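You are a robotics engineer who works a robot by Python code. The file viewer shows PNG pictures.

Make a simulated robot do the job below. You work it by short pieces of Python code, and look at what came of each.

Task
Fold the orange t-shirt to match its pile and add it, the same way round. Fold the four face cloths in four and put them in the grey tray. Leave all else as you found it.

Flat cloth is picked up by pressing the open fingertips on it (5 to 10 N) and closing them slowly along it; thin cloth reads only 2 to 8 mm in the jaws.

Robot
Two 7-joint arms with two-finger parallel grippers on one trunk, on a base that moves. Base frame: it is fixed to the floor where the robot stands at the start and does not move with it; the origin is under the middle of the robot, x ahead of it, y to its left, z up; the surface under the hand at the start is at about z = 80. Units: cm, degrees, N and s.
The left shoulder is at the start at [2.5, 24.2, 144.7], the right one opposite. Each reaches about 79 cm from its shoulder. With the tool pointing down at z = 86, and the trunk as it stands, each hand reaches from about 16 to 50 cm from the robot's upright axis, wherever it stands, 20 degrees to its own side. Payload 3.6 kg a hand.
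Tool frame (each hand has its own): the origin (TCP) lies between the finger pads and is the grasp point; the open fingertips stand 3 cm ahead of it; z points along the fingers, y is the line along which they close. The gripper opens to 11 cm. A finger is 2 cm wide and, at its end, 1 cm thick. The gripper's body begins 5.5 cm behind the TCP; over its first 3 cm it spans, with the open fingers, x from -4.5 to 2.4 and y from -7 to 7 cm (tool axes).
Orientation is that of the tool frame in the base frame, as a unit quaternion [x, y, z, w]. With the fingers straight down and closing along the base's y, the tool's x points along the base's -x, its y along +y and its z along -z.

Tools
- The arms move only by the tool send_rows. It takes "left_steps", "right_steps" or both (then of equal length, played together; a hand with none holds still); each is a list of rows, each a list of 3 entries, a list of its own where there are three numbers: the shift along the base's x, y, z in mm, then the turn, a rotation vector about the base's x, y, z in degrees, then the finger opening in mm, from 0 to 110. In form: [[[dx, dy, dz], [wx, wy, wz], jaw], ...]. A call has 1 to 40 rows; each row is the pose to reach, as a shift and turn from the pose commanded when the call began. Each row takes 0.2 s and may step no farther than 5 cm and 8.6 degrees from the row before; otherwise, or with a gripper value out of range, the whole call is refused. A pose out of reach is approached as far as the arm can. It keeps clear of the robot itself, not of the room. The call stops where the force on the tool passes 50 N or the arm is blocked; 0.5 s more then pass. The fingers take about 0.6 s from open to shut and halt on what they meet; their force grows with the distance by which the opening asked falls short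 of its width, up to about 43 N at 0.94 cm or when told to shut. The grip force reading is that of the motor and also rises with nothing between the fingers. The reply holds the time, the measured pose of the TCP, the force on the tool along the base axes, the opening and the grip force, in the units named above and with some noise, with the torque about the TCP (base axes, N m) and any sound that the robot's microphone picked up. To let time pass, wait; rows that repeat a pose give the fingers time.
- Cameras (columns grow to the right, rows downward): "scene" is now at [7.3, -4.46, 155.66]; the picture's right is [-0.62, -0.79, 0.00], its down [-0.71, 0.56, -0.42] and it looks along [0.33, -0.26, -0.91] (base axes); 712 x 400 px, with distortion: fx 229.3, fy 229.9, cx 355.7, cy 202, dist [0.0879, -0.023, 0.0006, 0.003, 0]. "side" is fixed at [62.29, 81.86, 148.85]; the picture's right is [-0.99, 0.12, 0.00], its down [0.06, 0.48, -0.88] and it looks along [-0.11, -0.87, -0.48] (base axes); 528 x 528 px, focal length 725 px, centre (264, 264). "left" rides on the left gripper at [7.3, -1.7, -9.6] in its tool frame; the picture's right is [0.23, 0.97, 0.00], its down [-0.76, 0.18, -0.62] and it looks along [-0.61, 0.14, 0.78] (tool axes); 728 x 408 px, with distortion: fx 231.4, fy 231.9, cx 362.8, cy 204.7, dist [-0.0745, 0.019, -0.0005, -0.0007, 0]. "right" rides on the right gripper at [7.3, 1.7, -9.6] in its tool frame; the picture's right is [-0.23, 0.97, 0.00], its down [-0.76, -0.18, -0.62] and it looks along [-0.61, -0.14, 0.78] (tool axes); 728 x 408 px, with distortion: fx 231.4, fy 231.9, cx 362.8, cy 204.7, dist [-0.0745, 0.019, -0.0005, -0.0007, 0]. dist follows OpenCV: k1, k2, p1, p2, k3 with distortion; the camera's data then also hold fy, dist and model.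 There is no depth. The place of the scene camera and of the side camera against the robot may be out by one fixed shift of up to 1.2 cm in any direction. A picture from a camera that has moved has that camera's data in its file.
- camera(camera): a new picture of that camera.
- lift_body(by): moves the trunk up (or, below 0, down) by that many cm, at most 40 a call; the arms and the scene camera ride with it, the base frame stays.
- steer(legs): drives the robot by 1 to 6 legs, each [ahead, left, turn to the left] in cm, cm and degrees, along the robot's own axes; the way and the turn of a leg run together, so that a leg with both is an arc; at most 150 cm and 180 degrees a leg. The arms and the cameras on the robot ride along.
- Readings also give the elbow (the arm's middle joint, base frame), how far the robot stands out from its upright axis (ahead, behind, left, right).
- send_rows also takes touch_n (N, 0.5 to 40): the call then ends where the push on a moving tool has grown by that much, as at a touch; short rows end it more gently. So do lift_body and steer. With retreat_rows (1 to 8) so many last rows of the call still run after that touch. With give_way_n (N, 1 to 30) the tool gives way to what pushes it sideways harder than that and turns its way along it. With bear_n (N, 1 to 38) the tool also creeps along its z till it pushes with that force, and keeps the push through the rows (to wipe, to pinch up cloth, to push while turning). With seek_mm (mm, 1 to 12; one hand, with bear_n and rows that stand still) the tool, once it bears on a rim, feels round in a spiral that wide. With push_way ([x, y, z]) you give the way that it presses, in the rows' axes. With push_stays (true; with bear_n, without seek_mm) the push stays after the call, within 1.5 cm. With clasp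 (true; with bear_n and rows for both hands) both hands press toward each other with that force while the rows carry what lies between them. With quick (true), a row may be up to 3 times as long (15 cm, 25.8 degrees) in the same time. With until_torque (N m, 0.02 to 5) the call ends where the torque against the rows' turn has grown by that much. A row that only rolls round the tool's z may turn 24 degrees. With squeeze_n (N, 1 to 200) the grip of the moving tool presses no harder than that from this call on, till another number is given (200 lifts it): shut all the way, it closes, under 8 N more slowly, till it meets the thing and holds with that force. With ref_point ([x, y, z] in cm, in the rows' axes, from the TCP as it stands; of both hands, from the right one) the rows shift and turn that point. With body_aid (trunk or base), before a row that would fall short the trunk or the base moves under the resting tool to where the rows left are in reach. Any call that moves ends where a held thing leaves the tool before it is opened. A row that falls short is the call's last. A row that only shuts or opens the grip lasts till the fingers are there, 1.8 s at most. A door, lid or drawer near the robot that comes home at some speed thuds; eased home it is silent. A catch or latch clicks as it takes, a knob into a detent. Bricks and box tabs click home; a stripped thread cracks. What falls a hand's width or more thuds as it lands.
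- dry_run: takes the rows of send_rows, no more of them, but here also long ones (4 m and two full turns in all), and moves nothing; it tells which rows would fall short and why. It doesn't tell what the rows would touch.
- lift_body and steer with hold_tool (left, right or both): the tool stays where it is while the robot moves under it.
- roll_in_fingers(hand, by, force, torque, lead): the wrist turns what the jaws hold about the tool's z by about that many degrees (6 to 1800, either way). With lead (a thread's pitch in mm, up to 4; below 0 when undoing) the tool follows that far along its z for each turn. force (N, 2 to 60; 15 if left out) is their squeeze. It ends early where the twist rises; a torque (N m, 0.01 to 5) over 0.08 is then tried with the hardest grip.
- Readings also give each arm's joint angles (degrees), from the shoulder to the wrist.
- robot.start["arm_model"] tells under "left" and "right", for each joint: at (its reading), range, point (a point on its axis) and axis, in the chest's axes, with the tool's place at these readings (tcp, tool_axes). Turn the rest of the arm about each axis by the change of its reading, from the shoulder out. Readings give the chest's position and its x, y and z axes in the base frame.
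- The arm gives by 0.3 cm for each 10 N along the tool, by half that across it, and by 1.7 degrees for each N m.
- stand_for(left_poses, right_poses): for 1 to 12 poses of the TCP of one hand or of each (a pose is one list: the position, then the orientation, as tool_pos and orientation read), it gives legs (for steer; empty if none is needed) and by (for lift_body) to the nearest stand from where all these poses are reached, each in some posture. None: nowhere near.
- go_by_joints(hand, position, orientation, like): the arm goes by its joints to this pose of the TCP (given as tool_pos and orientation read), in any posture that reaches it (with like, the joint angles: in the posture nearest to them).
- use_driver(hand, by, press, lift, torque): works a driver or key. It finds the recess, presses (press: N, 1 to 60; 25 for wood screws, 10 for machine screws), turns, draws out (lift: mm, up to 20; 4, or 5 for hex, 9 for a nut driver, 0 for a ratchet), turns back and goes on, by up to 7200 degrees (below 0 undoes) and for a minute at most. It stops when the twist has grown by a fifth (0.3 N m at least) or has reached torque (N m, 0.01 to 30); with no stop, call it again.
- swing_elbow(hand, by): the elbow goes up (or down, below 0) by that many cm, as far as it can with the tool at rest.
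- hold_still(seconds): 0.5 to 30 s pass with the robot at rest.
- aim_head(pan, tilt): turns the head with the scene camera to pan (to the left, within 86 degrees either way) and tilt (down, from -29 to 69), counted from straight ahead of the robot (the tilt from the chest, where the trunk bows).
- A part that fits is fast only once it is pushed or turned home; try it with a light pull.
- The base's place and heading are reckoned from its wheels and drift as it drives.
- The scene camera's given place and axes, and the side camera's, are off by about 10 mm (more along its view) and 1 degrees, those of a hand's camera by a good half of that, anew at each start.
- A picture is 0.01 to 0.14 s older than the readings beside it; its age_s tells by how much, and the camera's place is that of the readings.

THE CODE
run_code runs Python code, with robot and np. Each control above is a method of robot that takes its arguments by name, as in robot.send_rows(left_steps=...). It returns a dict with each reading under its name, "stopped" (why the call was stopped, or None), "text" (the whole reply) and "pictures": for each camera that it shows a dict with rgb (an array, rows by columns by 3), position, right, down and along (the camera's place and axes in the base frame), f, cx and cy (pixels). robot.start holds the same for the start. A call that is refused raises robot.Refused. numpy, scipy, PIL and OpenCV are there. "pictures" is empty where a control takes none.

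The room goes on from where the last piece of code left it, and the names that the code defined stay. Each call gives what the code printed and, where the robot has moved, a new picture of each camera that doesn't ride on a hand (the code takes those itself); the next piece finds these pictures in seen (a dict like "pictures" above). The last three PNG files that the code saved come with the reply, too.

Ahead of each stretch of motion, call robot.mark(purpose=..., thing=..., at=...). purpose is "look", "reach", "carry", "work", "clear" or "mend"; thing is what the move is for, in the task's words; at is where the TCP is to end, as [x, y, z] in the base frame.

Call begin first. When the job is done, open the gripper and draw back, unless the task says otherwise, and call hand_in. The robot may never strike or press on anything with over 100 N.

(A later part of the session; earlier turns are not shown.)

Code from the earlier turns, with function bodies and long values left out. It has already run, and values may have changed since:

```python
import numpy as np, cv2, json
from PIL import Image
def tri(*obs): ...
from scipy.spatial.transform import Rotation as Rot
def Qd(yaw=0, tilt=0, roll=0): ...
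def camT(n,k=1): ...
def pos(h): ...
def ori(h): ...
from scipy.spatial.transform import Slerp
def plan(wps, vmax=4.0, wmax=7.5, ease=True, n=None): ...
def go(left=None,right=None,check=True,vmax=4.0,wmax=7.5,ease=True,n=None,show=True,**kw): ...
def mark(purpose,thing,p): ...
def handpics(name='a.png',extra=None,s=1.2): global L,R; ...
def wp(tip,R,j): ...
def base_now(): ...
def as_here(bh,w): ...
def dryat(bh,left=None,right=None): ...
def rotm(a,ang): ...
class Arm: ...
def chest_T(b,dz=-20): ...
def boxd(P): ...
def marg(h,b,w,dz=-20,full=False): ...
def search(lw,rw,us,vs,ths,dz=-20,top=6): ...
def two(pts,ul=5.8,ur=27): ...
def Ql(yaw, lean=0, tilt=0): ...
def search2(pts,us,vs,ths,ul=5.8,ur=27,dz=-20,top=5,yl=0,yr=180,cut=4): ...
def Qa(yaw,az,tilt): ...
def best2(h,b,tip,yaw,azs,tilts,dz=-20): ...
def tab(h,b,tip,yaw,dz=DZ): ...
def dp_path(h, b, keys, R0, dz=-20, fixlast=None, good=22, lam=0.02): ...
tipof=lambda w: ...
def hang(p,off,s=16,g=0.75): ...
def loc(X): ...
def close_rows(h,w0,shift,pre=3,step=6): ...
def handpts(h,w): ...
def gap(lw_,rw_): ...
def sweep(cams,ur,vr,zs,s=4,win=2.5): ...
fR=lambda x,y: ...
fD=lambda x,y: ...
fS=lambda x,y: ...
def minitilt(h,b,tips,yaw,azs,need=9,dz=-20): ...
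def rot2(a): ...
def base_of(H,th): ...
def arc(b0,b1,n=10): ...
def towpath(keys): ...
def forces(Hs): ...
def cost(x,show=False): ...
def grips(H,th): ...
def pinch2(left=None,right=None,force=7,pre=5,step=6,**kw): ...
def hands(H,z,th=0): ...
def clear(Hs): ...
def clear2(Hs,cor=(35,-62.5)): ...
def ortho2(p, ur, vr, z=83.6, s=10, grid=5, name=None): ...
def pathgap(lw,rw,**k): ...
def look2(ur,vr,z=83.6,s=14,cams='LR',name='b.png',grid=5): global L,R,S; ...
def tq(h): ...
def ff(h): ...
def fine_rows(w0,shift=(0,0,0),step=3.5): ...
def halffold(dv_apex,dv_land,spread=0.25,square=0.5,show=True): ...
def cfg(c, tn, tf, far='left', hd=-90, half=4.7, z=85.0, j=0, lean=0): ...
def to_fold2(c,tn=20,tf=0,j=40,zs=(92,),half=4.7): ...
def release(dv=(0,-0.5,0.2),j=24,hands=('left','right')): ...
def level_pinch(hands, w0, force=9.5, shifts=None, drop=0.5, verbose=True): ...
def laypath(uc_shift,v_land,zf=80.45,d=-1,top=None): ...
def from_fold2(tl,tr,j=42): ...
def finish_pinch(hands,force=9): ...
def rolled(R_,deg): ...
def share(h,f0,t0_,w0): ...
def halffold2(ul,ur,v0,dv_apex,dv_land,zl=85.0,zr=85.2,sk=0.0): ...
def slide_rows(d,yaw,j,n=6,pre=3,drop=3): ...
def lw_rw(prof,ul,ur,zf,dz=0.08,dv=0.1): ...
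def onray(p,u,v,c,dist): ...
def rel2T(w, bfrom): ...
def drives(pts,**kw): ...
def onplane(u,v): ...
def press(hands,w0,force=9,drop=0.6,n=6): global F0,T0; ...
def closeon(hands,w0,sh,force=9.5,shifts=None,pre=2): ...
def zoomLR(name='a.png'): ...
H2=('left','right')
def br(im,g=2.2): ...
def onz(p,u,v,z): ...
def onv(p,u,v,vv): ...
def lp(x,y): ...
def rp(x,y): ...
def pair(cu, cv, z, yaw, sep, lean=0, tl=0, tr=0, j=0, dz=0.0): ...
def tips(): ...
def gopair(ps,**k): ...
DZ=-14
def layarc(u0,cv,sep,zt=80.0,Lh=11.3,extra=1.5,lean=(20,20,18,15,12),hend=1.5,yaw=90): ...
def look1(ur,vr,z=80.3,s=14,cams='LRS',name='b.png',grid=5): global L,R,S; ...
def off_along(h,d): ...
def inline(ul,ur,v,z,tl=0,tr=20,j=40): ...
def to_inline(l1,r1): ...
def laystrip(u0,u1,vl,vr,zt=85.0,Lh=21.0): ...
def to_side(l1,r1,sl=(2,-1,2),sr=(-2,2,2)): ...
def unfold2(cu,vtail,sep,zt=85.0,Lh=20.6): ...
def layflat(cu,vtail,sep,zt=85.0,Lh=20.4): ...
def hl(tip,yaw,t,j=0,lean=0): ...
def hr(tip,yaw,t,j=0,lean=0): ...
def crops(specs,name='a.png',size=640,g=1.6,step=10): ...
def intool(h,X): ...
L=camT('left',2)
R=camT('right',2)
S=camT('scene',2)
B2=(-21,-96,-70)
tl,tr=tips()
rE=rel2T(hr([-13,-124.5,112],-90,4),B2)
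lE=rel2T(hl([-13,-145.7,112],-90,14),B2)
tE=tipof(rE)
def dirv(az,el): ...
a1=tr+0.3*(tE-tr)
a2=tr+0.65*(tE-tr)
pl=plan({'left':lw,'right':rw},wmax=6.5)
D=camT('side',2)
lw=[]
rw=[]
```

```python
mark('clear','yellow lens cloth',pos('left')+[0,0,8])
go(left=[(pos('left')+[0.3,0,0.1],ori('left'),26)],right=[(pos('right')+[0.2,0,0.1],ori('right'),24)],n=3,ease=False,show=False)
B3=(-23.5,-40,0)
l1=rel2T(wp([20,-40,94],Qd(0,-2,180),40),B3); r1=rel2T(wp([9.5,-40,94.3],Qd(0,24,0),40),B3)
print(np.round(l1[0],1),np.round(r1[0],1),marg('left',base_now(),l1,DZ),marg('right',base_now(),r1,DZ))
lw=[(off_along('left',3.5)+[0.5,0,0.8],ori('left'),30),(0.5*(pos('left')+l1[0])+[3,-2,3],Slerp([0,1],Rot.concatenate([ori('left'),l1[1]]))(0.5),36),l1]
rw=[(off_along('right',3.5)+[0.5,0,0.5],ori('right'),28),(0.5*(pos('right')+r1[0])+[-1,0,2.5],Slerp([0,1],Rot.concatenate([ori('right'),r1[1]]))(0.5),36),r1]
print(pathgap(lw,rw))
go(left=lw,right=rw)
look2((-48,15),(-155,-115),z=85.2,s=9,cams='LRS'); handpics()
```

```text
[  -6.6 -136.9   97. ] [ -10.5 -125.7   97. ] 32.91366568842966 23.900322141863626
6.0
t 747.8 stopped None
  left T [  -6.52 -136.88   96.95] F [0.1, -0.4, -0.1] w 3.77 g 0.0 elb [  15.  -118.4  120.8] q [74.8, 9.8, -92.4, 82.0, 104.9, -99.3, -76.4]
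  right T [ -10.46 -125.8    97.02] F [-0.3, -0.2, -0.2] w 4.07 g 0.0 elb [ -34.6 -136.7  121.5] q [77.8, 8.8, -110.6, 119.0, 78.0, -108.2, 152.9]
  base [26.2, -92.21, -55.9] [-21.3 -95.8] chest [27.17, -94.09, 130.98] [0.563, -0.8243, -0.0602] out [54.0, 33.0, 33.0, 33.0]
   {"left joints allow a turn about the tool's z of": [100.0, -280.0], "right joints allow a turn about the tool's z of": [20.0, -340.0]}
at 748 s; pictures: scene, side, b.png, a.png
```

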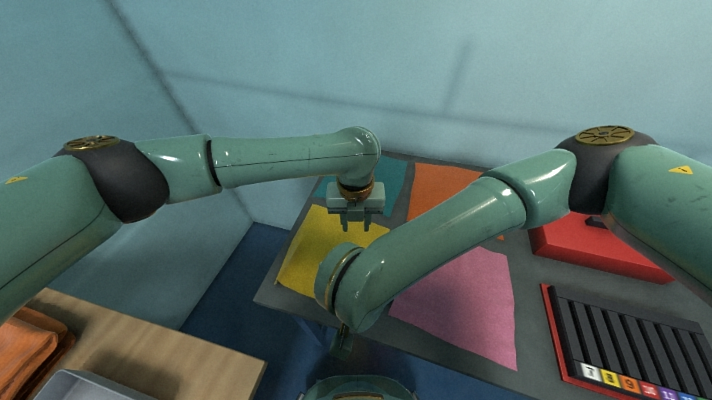

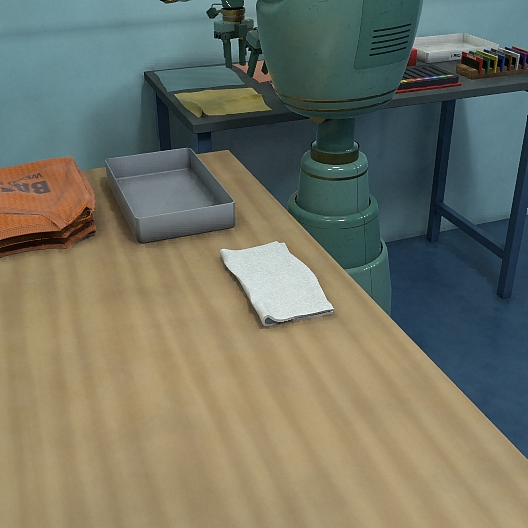

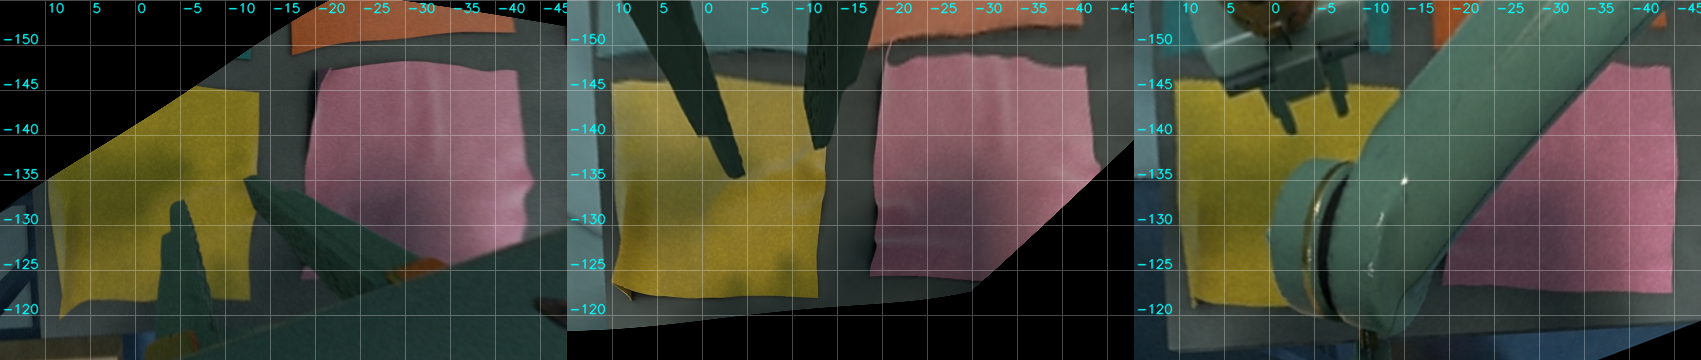

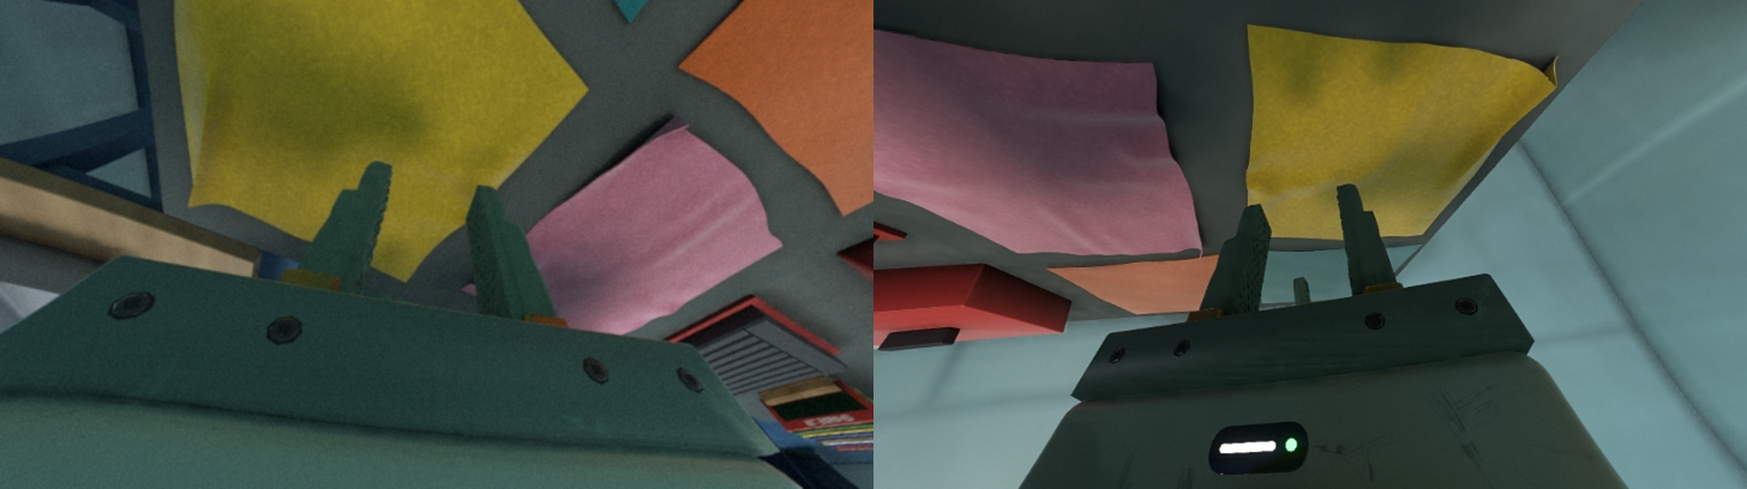

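```python
mark('reach','white face cloth',[20,-40,85])
drives([(-24,-86,-35),(-24.5,-73,0),(-23.5,-40,0)])
look1((0,30),(-60,-20),z=80.6,s=14,cams='LRS'); handpics()
```

```text
[[-9.6  3.8 35.3]
 [-4.5 12.4 35. ]
 [ 1.  33.   0. ]]
t 753.9 stopped None
  left T [ 19.59 -40.18  96.98] F [0.3, 0.1, -0.2] w 3.77 g 0.1 elb [  9.2 -13.8 120.8] q [74.8, 9.9, -92.4, 82.0, 105.0, -99.3, -76.4]
  right T [  7.85 -40.28  97.03] F [0.4, -0.4, -0.4] w 4.07 g 0.1 elb [ 10.2 -66.7 121.5] q [77.8, 8.8, -110.6, 119.0, 78.0, -108.2, 152.9]
  base [9.68, -39.76, 15.2] [-24.2 -40.9] chest [11.9, -39.14, 130.99] [0.9633, 0.2617, -0.0603] out [54.0, 30.0, 33.0, 33.0]
at 754 s; pictures: scene, side, b.png, a.png
```

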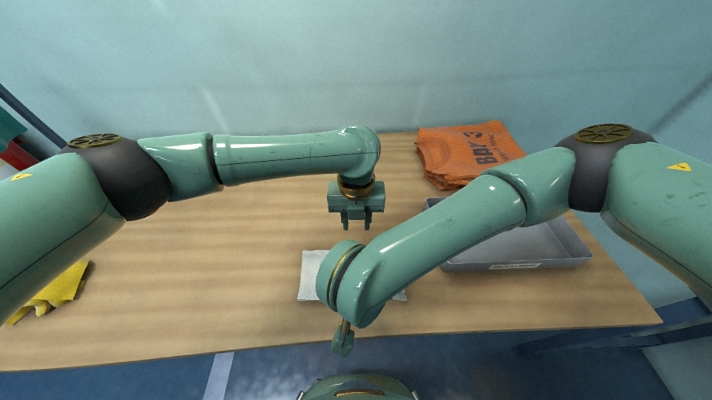

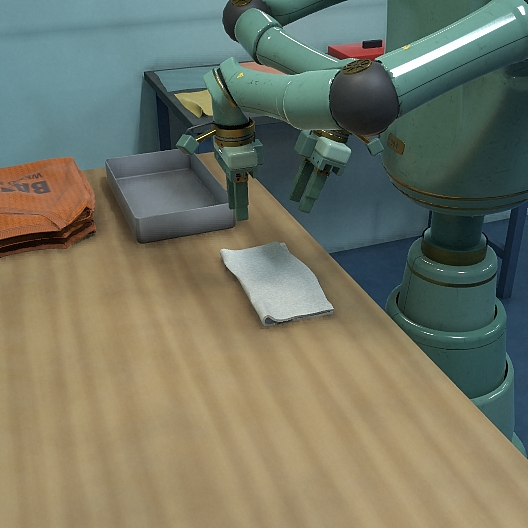

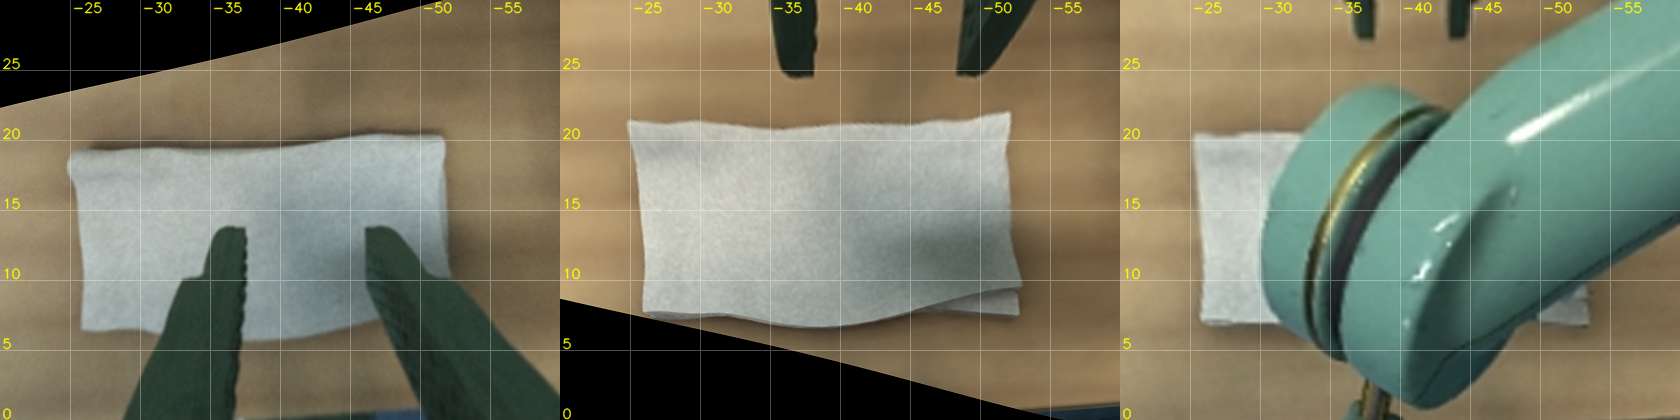

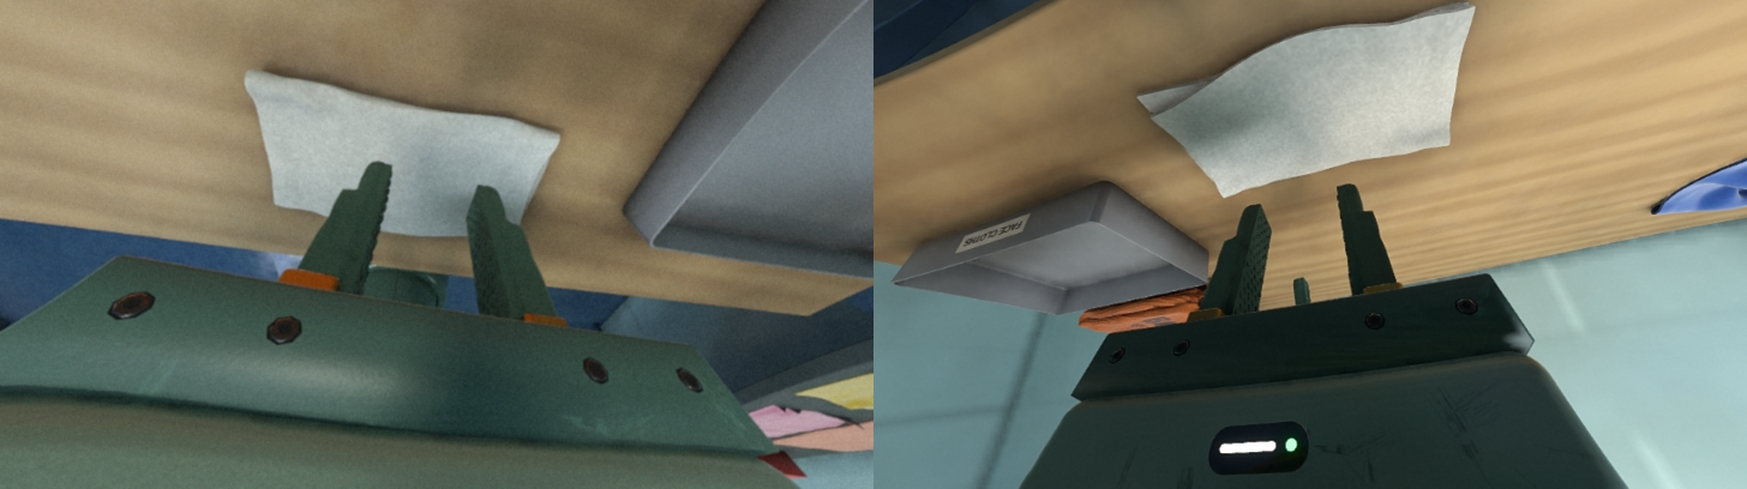

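```python
l1=wp([19.4,-48.6,81.6],rolled(Qd(0,-2,180),-0.3),40); r1=wp([9.25,-49.5,81.7],Qd(5,22,0),40)
l0=wp([19.4,-48.4,85],l1[1],40); r0=wp([9.25,-49.3,85],r1[1],40)
print(gap(l1,r1),marg('left',base_now(),l1,DZ),marg('right',base_now(),r1,DZ))
mark('reach','white face cloth',l1[0])
go(left=[l0,l1],right=[r0,r1],show=False)
look1((3,24),(-58,-40),z=80.5,s=36,cams='LR',grid=1); handpics(); print(tips())
```

```text
5.02099921400741 8.707713853014127 31.136712080887378
(array([ 19.43911152, -48.59155153,  81.61174047]), array([  9.21354258, -49.50663293,  81.78286925]))
at 757 s; pictures: scene, side, b.png, a.png
```

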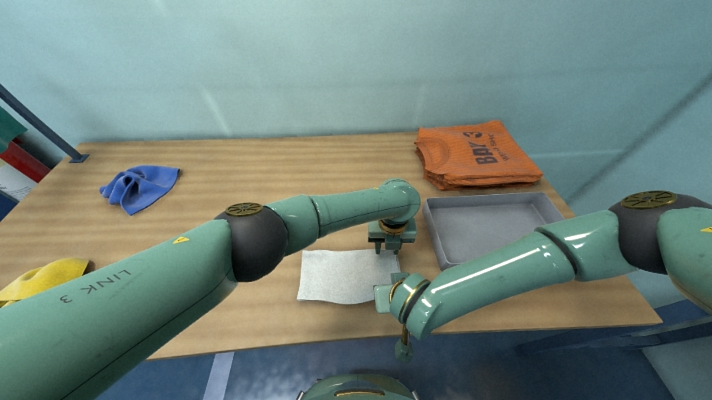

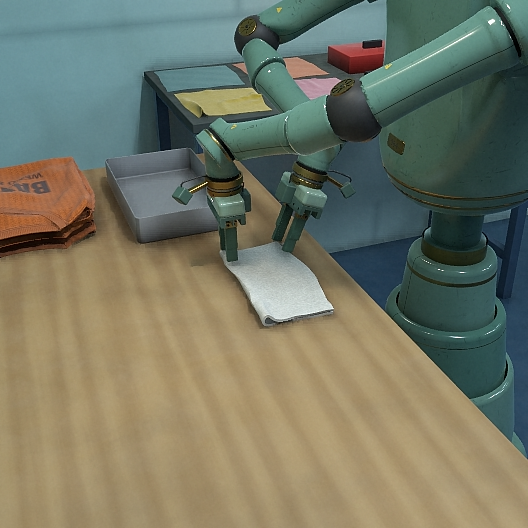

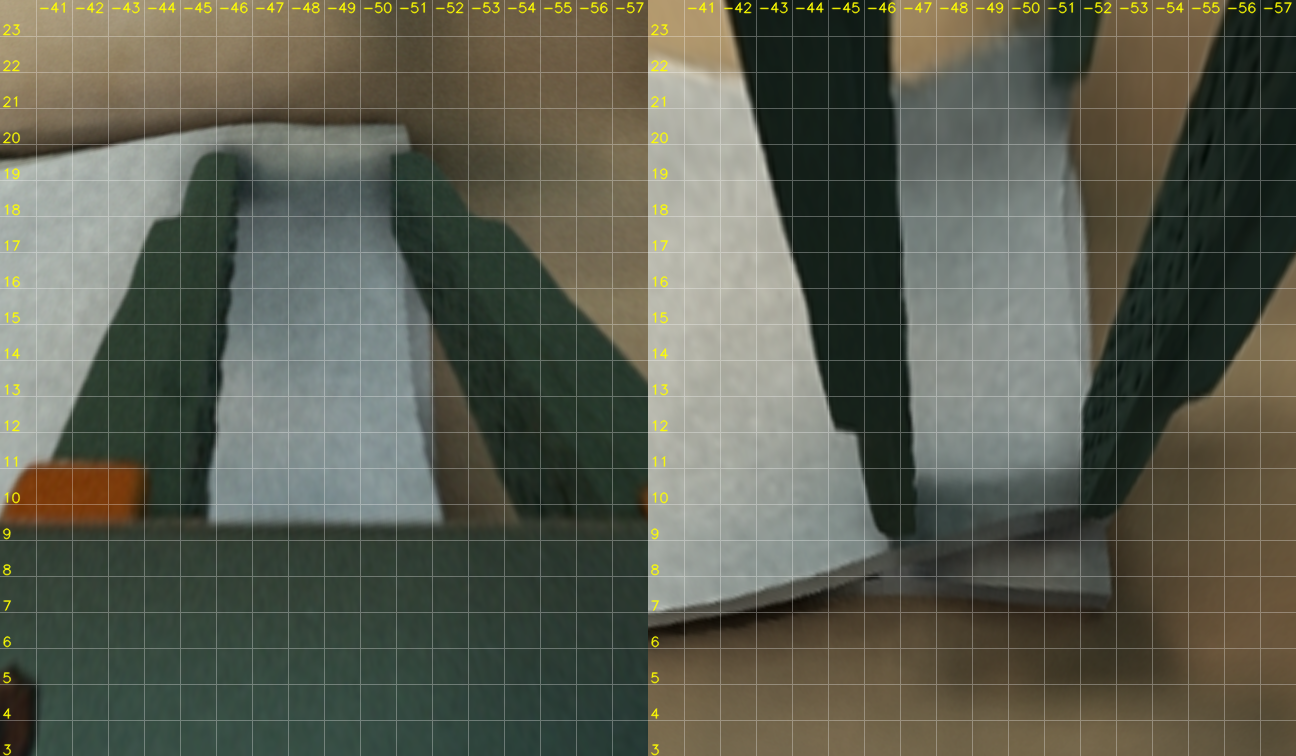

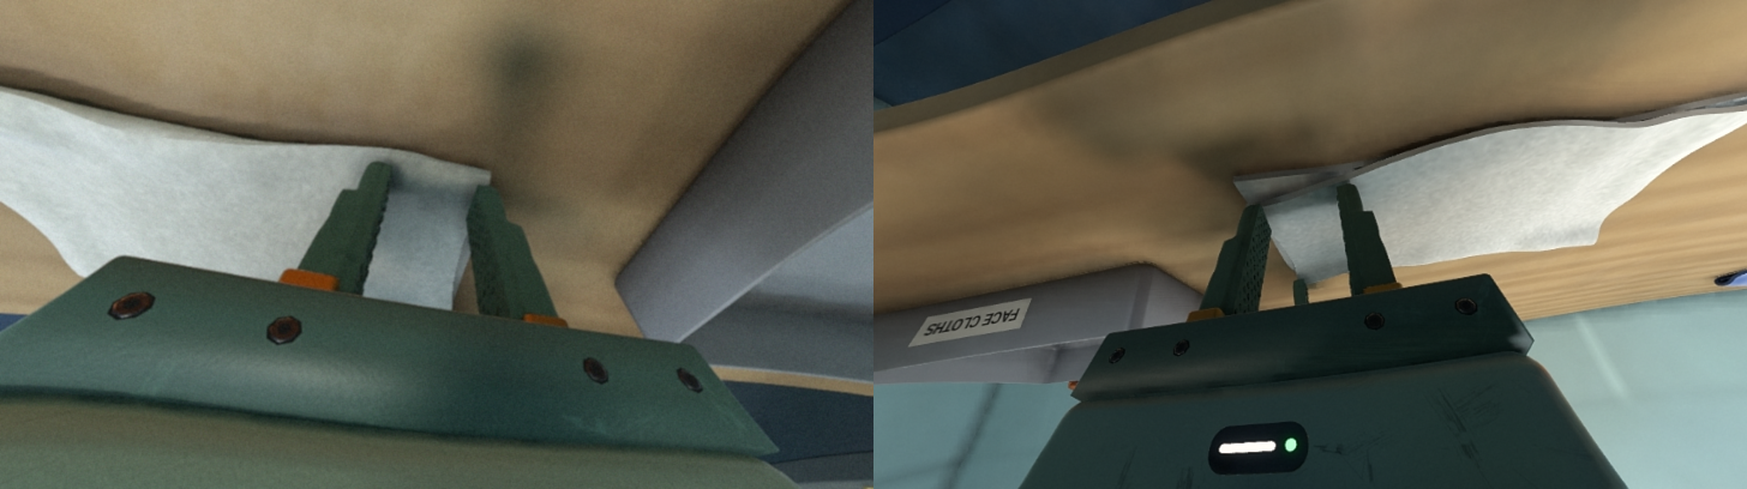

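```python
go(left=[(pos('left')+[0.1,0.35,-0.5],ori('left'),40)],right=[(pos('right')+[-0.2,0,-0.5],ori('right'),40)],n=1,ease=False,show=False)
sh=press(H2,40,9,{'left':0.7,'right':0.6})
closeon(H2,40,sh,force=9.5)
handpics(); zoomLR('b.png')
```

```text
{'left': (np.float64(8.6), np.float64(0.56), np.float64(83.45)), 'right': (np.float64(9.6), np.float64(0.54), np.float64(83.51))}
stopped None [('left', 0.87, 25.7), ('right', 0.83, 23.3)] t 767.7
at 768 s; pictures: scene, side, a.png, b.png
```

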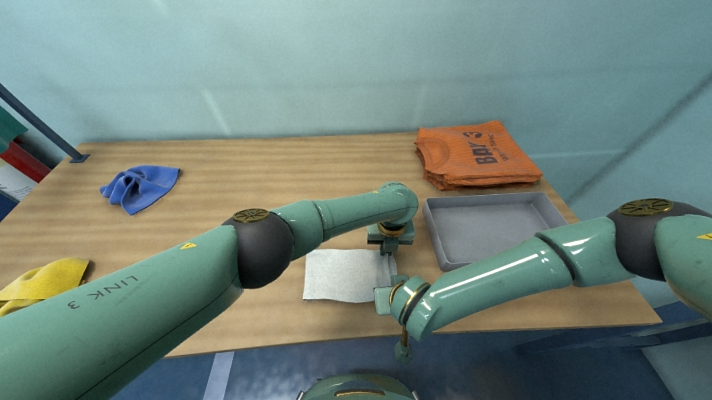

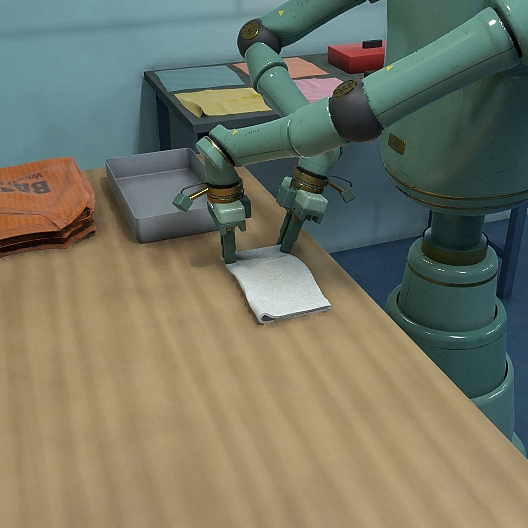

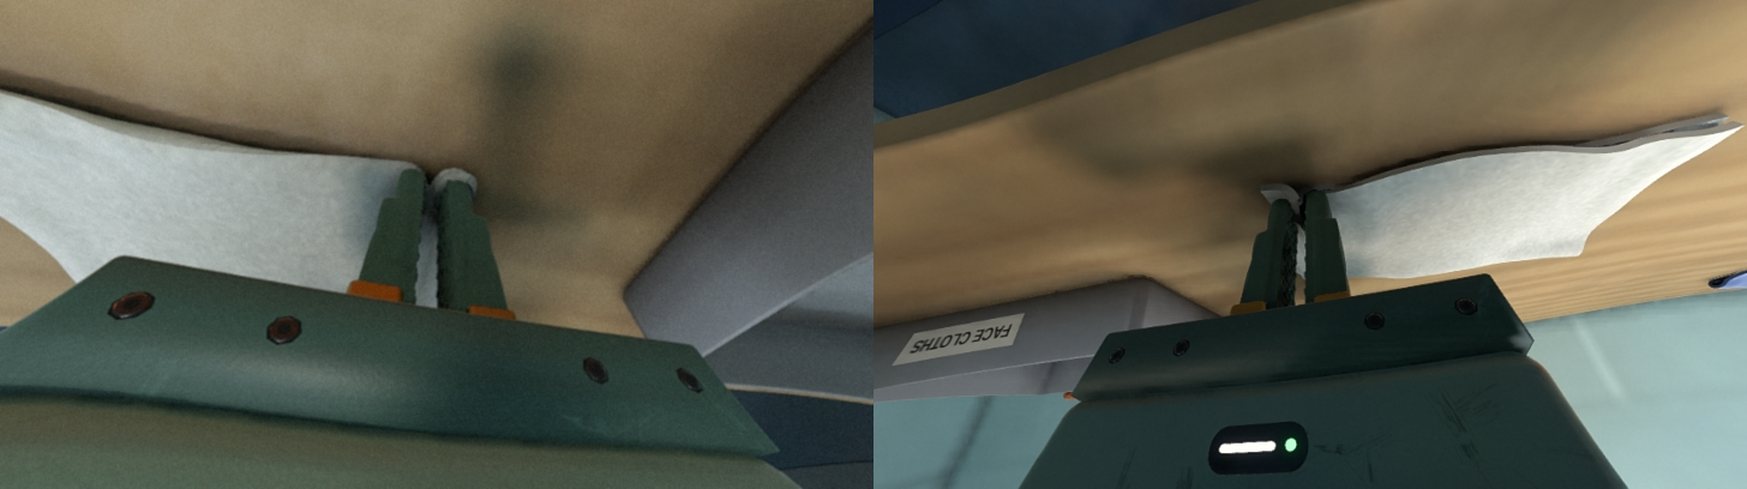

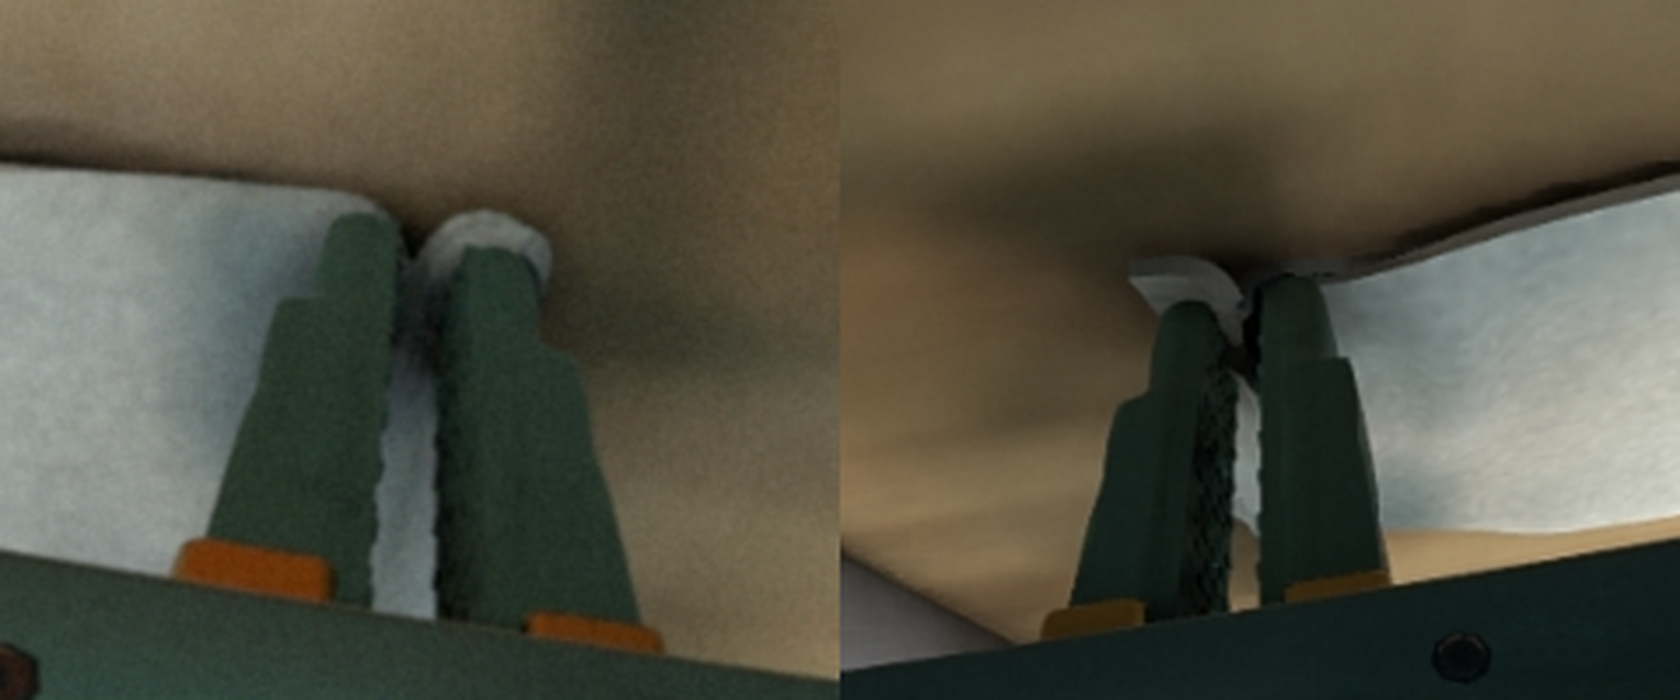

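```python
tl,tr=tips(); print(tl,tr); dl=tl-tr
mark('carry','white face cloth',[27,-47,114])
lw=[wp(tl+[0,0.4,3],ori('left'),0),wp(tl+[2,2.5,14],ori('left'),0),wp([26.8,-46.6,110.6],Qd(0,-2,180),0)]
rw=[wp(tr+[0,0.4,3],ori('right'),0),wp(tr+[2,3,14],ori('right'),0),wp([26.8-10.5,-46.8,110.6+tr[2]-tl[2]],Qd(0,22,0),0)]
go(left=lw,right=rw,vmax=3.5)
handpics(); D=camT('side',2); Image.fromarray(D['rgb'][20:320,110:410]).resize((900,900),Image.LANCZOS).save('b.png')
```

```text
[ 19.49555014 -48.37483104  80.48173404] [  9.0657308  -49.4042218   80.74559087]
t 770.4 stopped None
  left T [ 26.95 -46.51 113.21] F [0.1, 0.0, -0.6] w 0.83 g 23.0 elb [ 10.3 -23.5 129.9] q [90.9, -7.9, -81.7, 52.4, 124.8, -119.0, -80.5]
  right T [ 15.12 -46.88 113.32] F [0.5, -0.4, -0.5] w 0.74 g 19.6 elb [  9.7 -75.4 134.7] q [101.8, 25.3, -97.8, 124.5, 105.2, -104.7, 134.4]
  base [9.69, -39.79, 15.2] [-24.2 -40.9] chest [11.92, -39.22, 130.96] [0.9633, 0.2616, -0.0606] out [62.0, 30.0, 30.0, 41.0]
   {"left joints allow a turn about the tool's z of": [100.0, -270.0], "right joints allow a turn about the tool's z of": [40.0, -330.0]}
at 773 s; pictures: scene, side, a.png, b.png
```

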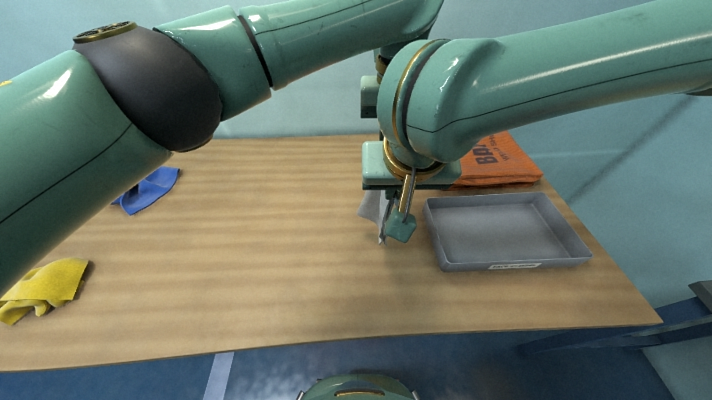

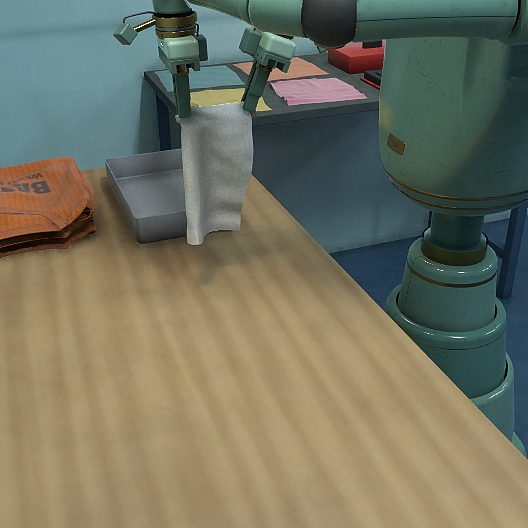

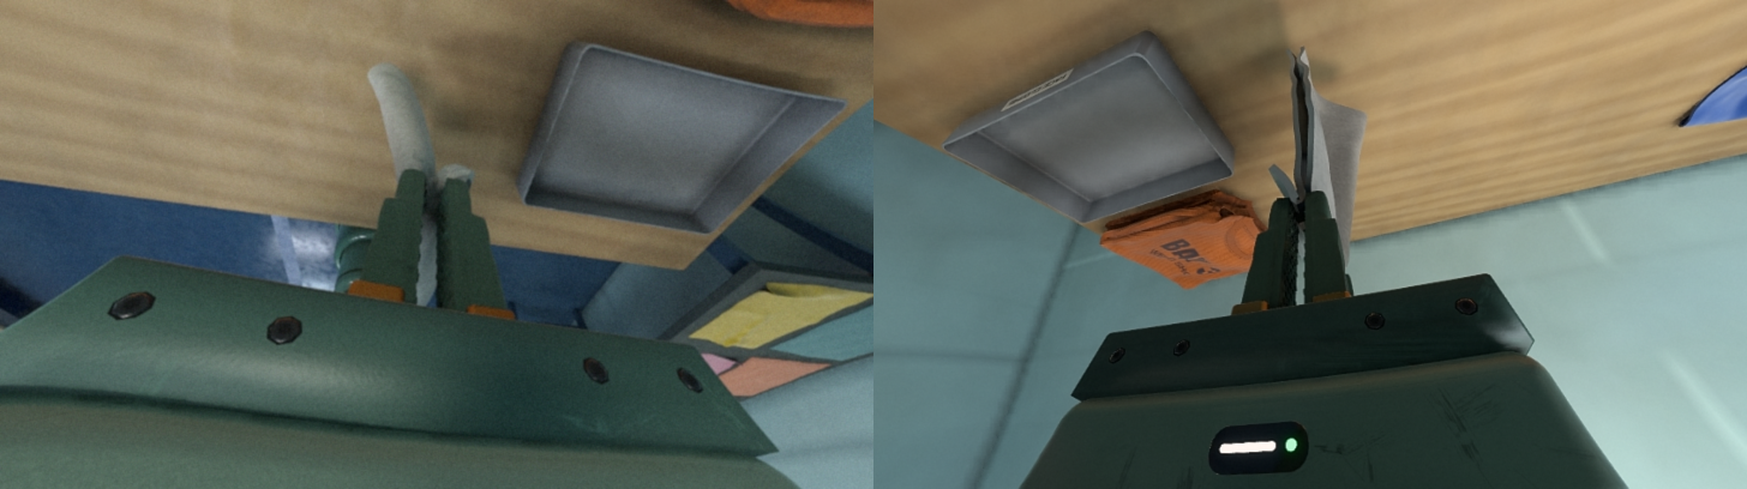

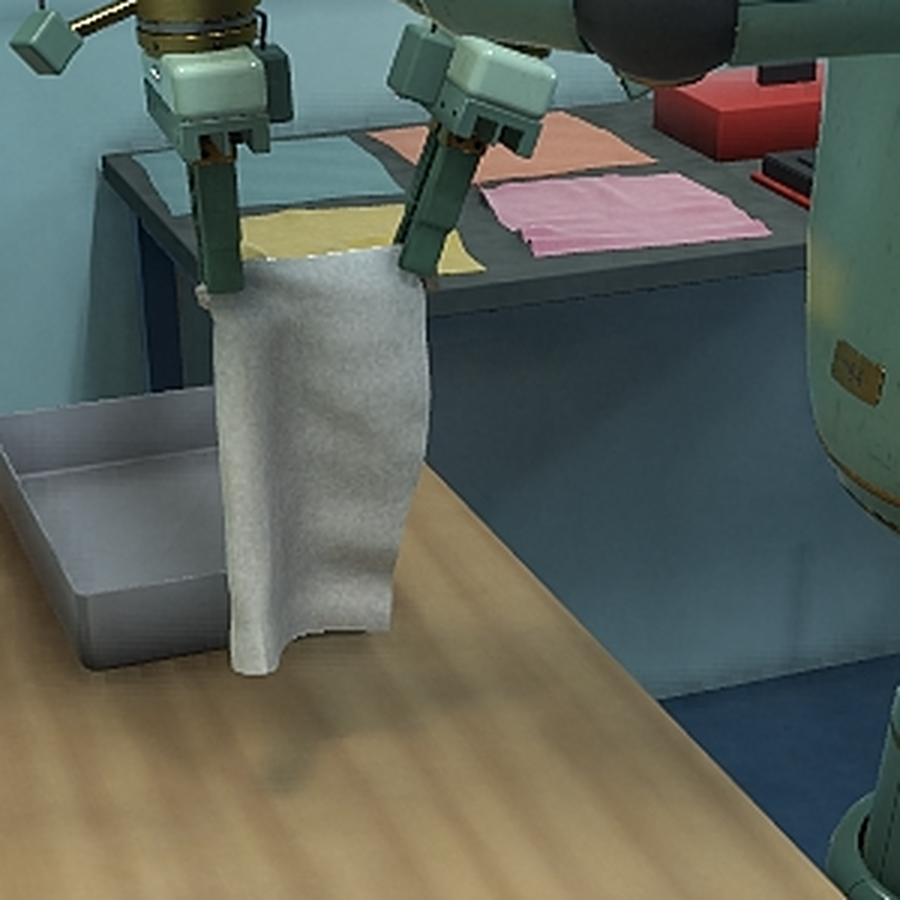

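```python
mark('carry','white face cloth',[30.5,-93,113])
drives([(-20.6,-87,0)])
look1((8,42),(-103,-58),z=80.5,s=12,cams='LRS'); handpics(); print(tips())
```

```text
[[  3.3 -46.1  -0.8]]
t 776.1 stopped None
  left T [ 30.52 -92.39 113.18] F [0.0, 0.2, -0.2] w 0.83 g 23.1 elb [ 14.1 -69.2 129.9] q [90.9, -7.7, -81.7, 52.6, 124.8, -119.0, -80.3]
  right T [ 18.69 -92.62 113.28] F [0.4, -0.3, -0.5] w 0.74 g 19.6 elb [  13.  -121.2  134.7] q [101.7, 25.3, -97.9, 124.6, 105.1, -104.7, 134.5]
  base [24.65, -82.88, 14.8] [-20.4 -86.4] chest [26.76, -82.25, 130.94] [0.966, 0.2515, -0.0607] out [62.0, 30.0, 30.0, 41.0]
(array([ 30.41000973, -92.37787138, 110.18195189]), array([ 19.80590619, -92.65672894, 110.4964063 ]))
at 778 s; pictures: scene, side, b.png, a.png
```

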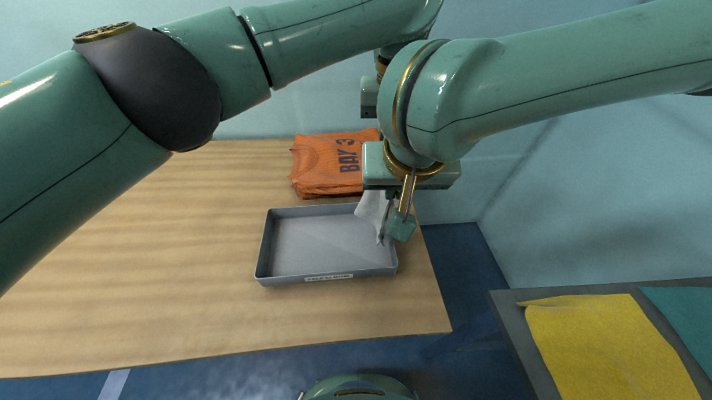

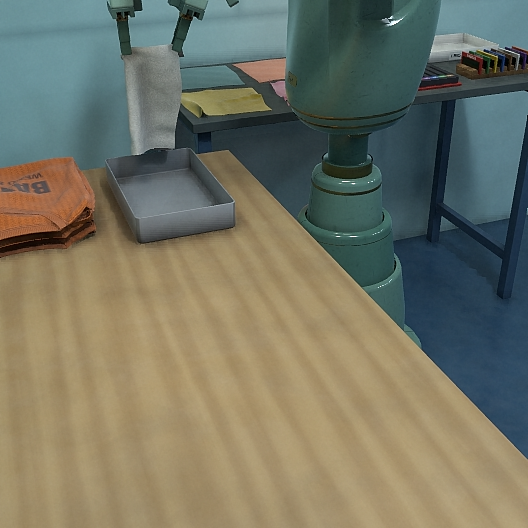

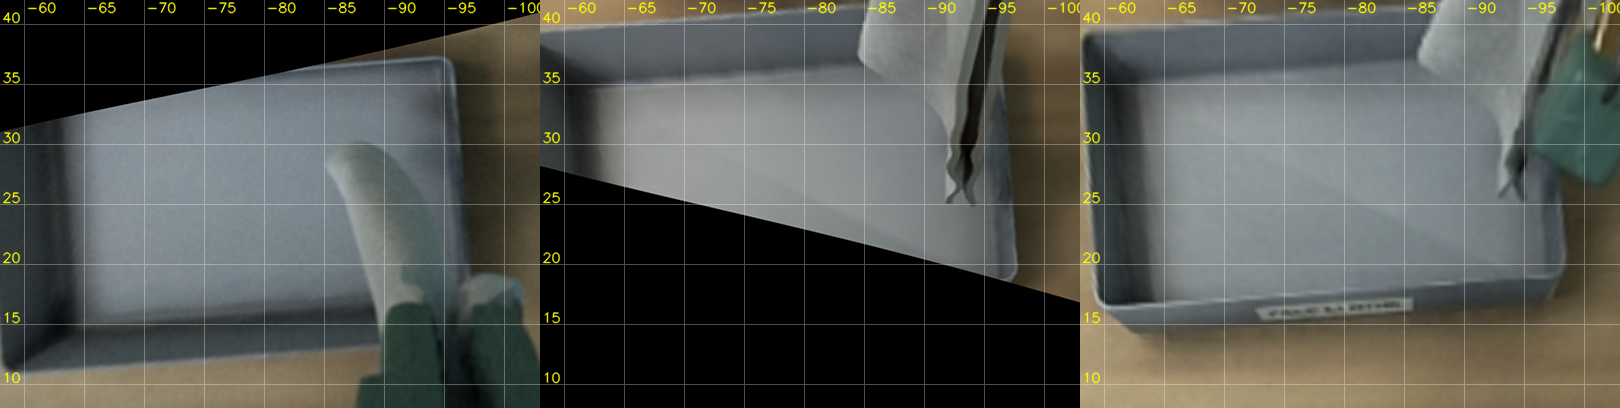

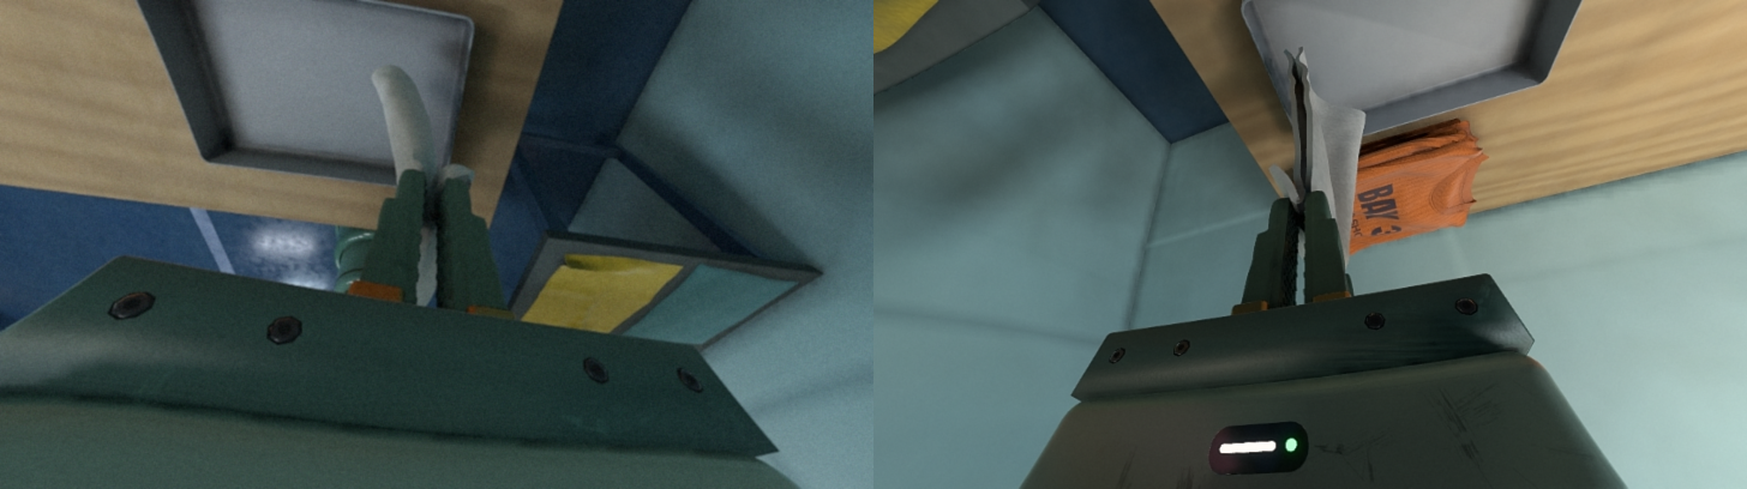

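```python
D=camT('side',3)
crops([(L,(335,95),55),(R,(370,85),60),(S,(372,222),35),(D,(150,135),35)],g=[1.5,1.5,1.5,1.4])
```

```text
at 778 s; pictures: a.png
```

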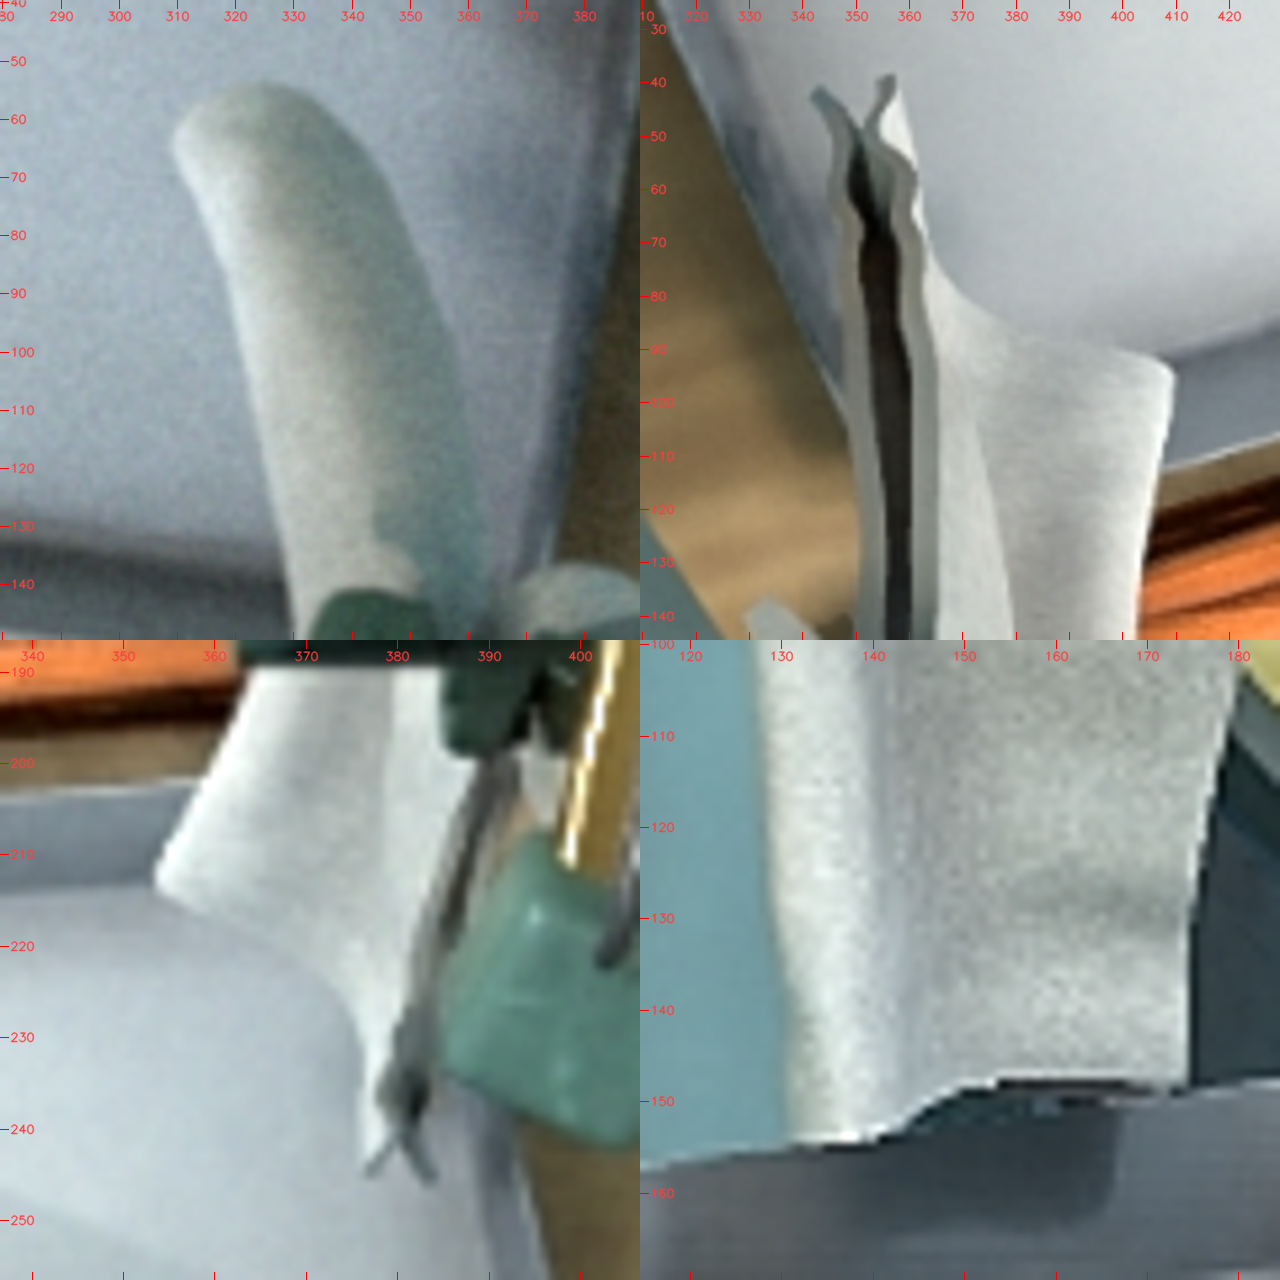

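```python
print(tri((L,310,63),(R,409,94),(S,354,213.5),(D,138,154)))
print(tri((L,310,63),(R,409,94)))
print(tri((R,356,38.5),(S,376.5,245),(D,174,149)))
print(tri((R,356,38.5),(D,174,149)))
```

```text
(array([ 29.81563229, -86.12780774,  90.79727514]), [0.8270536355311917, 0.26865328014646206, 0.1005405915618261, 0.6594245405466475])
(array([ 30.41422344, -85.89953061,  89.564927  ]), [0.010835693734497097, 0.010835693734509731])
(array([ 20.58314129, -91.55422877,  89.53753725]), [0.43758221274691544, 0.44108289440033155, 0.8455947268785438])
(array([ 20.44534337, -91.3750575 ,  89.45878173]), [0.6337504781134906, 0.6337504781134836])
at 778 s; pictures: none, as the robot has not moved
```

```python
zf=80.45
def pr2(v,h,lean,ul=30.8,sep=10.55,yaw=3.3,tl_=-2,tr_=22,dz=0.27,j=0):
    f=np.array([np.cos(np.radians(yaw)),np.sin(np.radians(yaw)),0]); pl_=np.array([ul,v,zf+h])
    return hl(pl_,yaw,tl_,j,lean),hr(pl_-f*sep+[0,0,dz],yaw,tr_,j,lean)
ps=[pr2(-90.5,23,-3),pr2(-86,19.3,-8),pr2(-79,15.8,-12),pr2(-72,13.2,-14),pr2(-66.5,11.8,-10)]
b=base_now(); print([round(marg('left',b,p[0],DZ)) for p in ps],[round(marg('right',b,p[1],DZ)) for p in ps])
mark('work','white face cloth: second fold in the grey tray',ps[-1][0][0])
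gopair(ps,vmax=3.0)
look1((10,42),(-95,-58),z=80.8,s=14,cams='LRS'); D=camT('side',2)
handpics()
```

```text
[21, 31, 39, 41, 40] [23, 33, 18, 3, -8]
Traceback (most recent call last):
  File "code252", line 8, in <module>
    gopair(ps,vmax=3.0)
    ~~~~~~^^^^^^^^^^^^^
  File "code208", line 6, in gopair
    def gopair(ps,**k): return go(left=[p[0] for p in ps],right=[p[1] for p in ps],**k)
                               ~~^^^^^^^^^^^^^^^^^^^^^^^^^^^^^^^^^^^^^^^^^^^^^^^^^^^^^^
  File "code10", line 76, in go
    if 'every row is in reach' not in t: raise RuntimeError(t)
                                         ^^^^^^^^^^^^^^^^^^^^^
RuntimeError: right hand would fall short: row 12, 13, 14 (row 12: joint 2 at its end (1 is at the shoulder); short by 0.6 cm and 0.0 degrees; no clear posture reaches the last pose from here; it does with the base 7.1 cm ahead and 7.1 to the left; it does with the tool turned by [13.0, 5.0, 6.0] degrees about the base axes; with body_aid the robot looks for a place from which the rows are in reach)
at 778 s; pictures: scene, side
```

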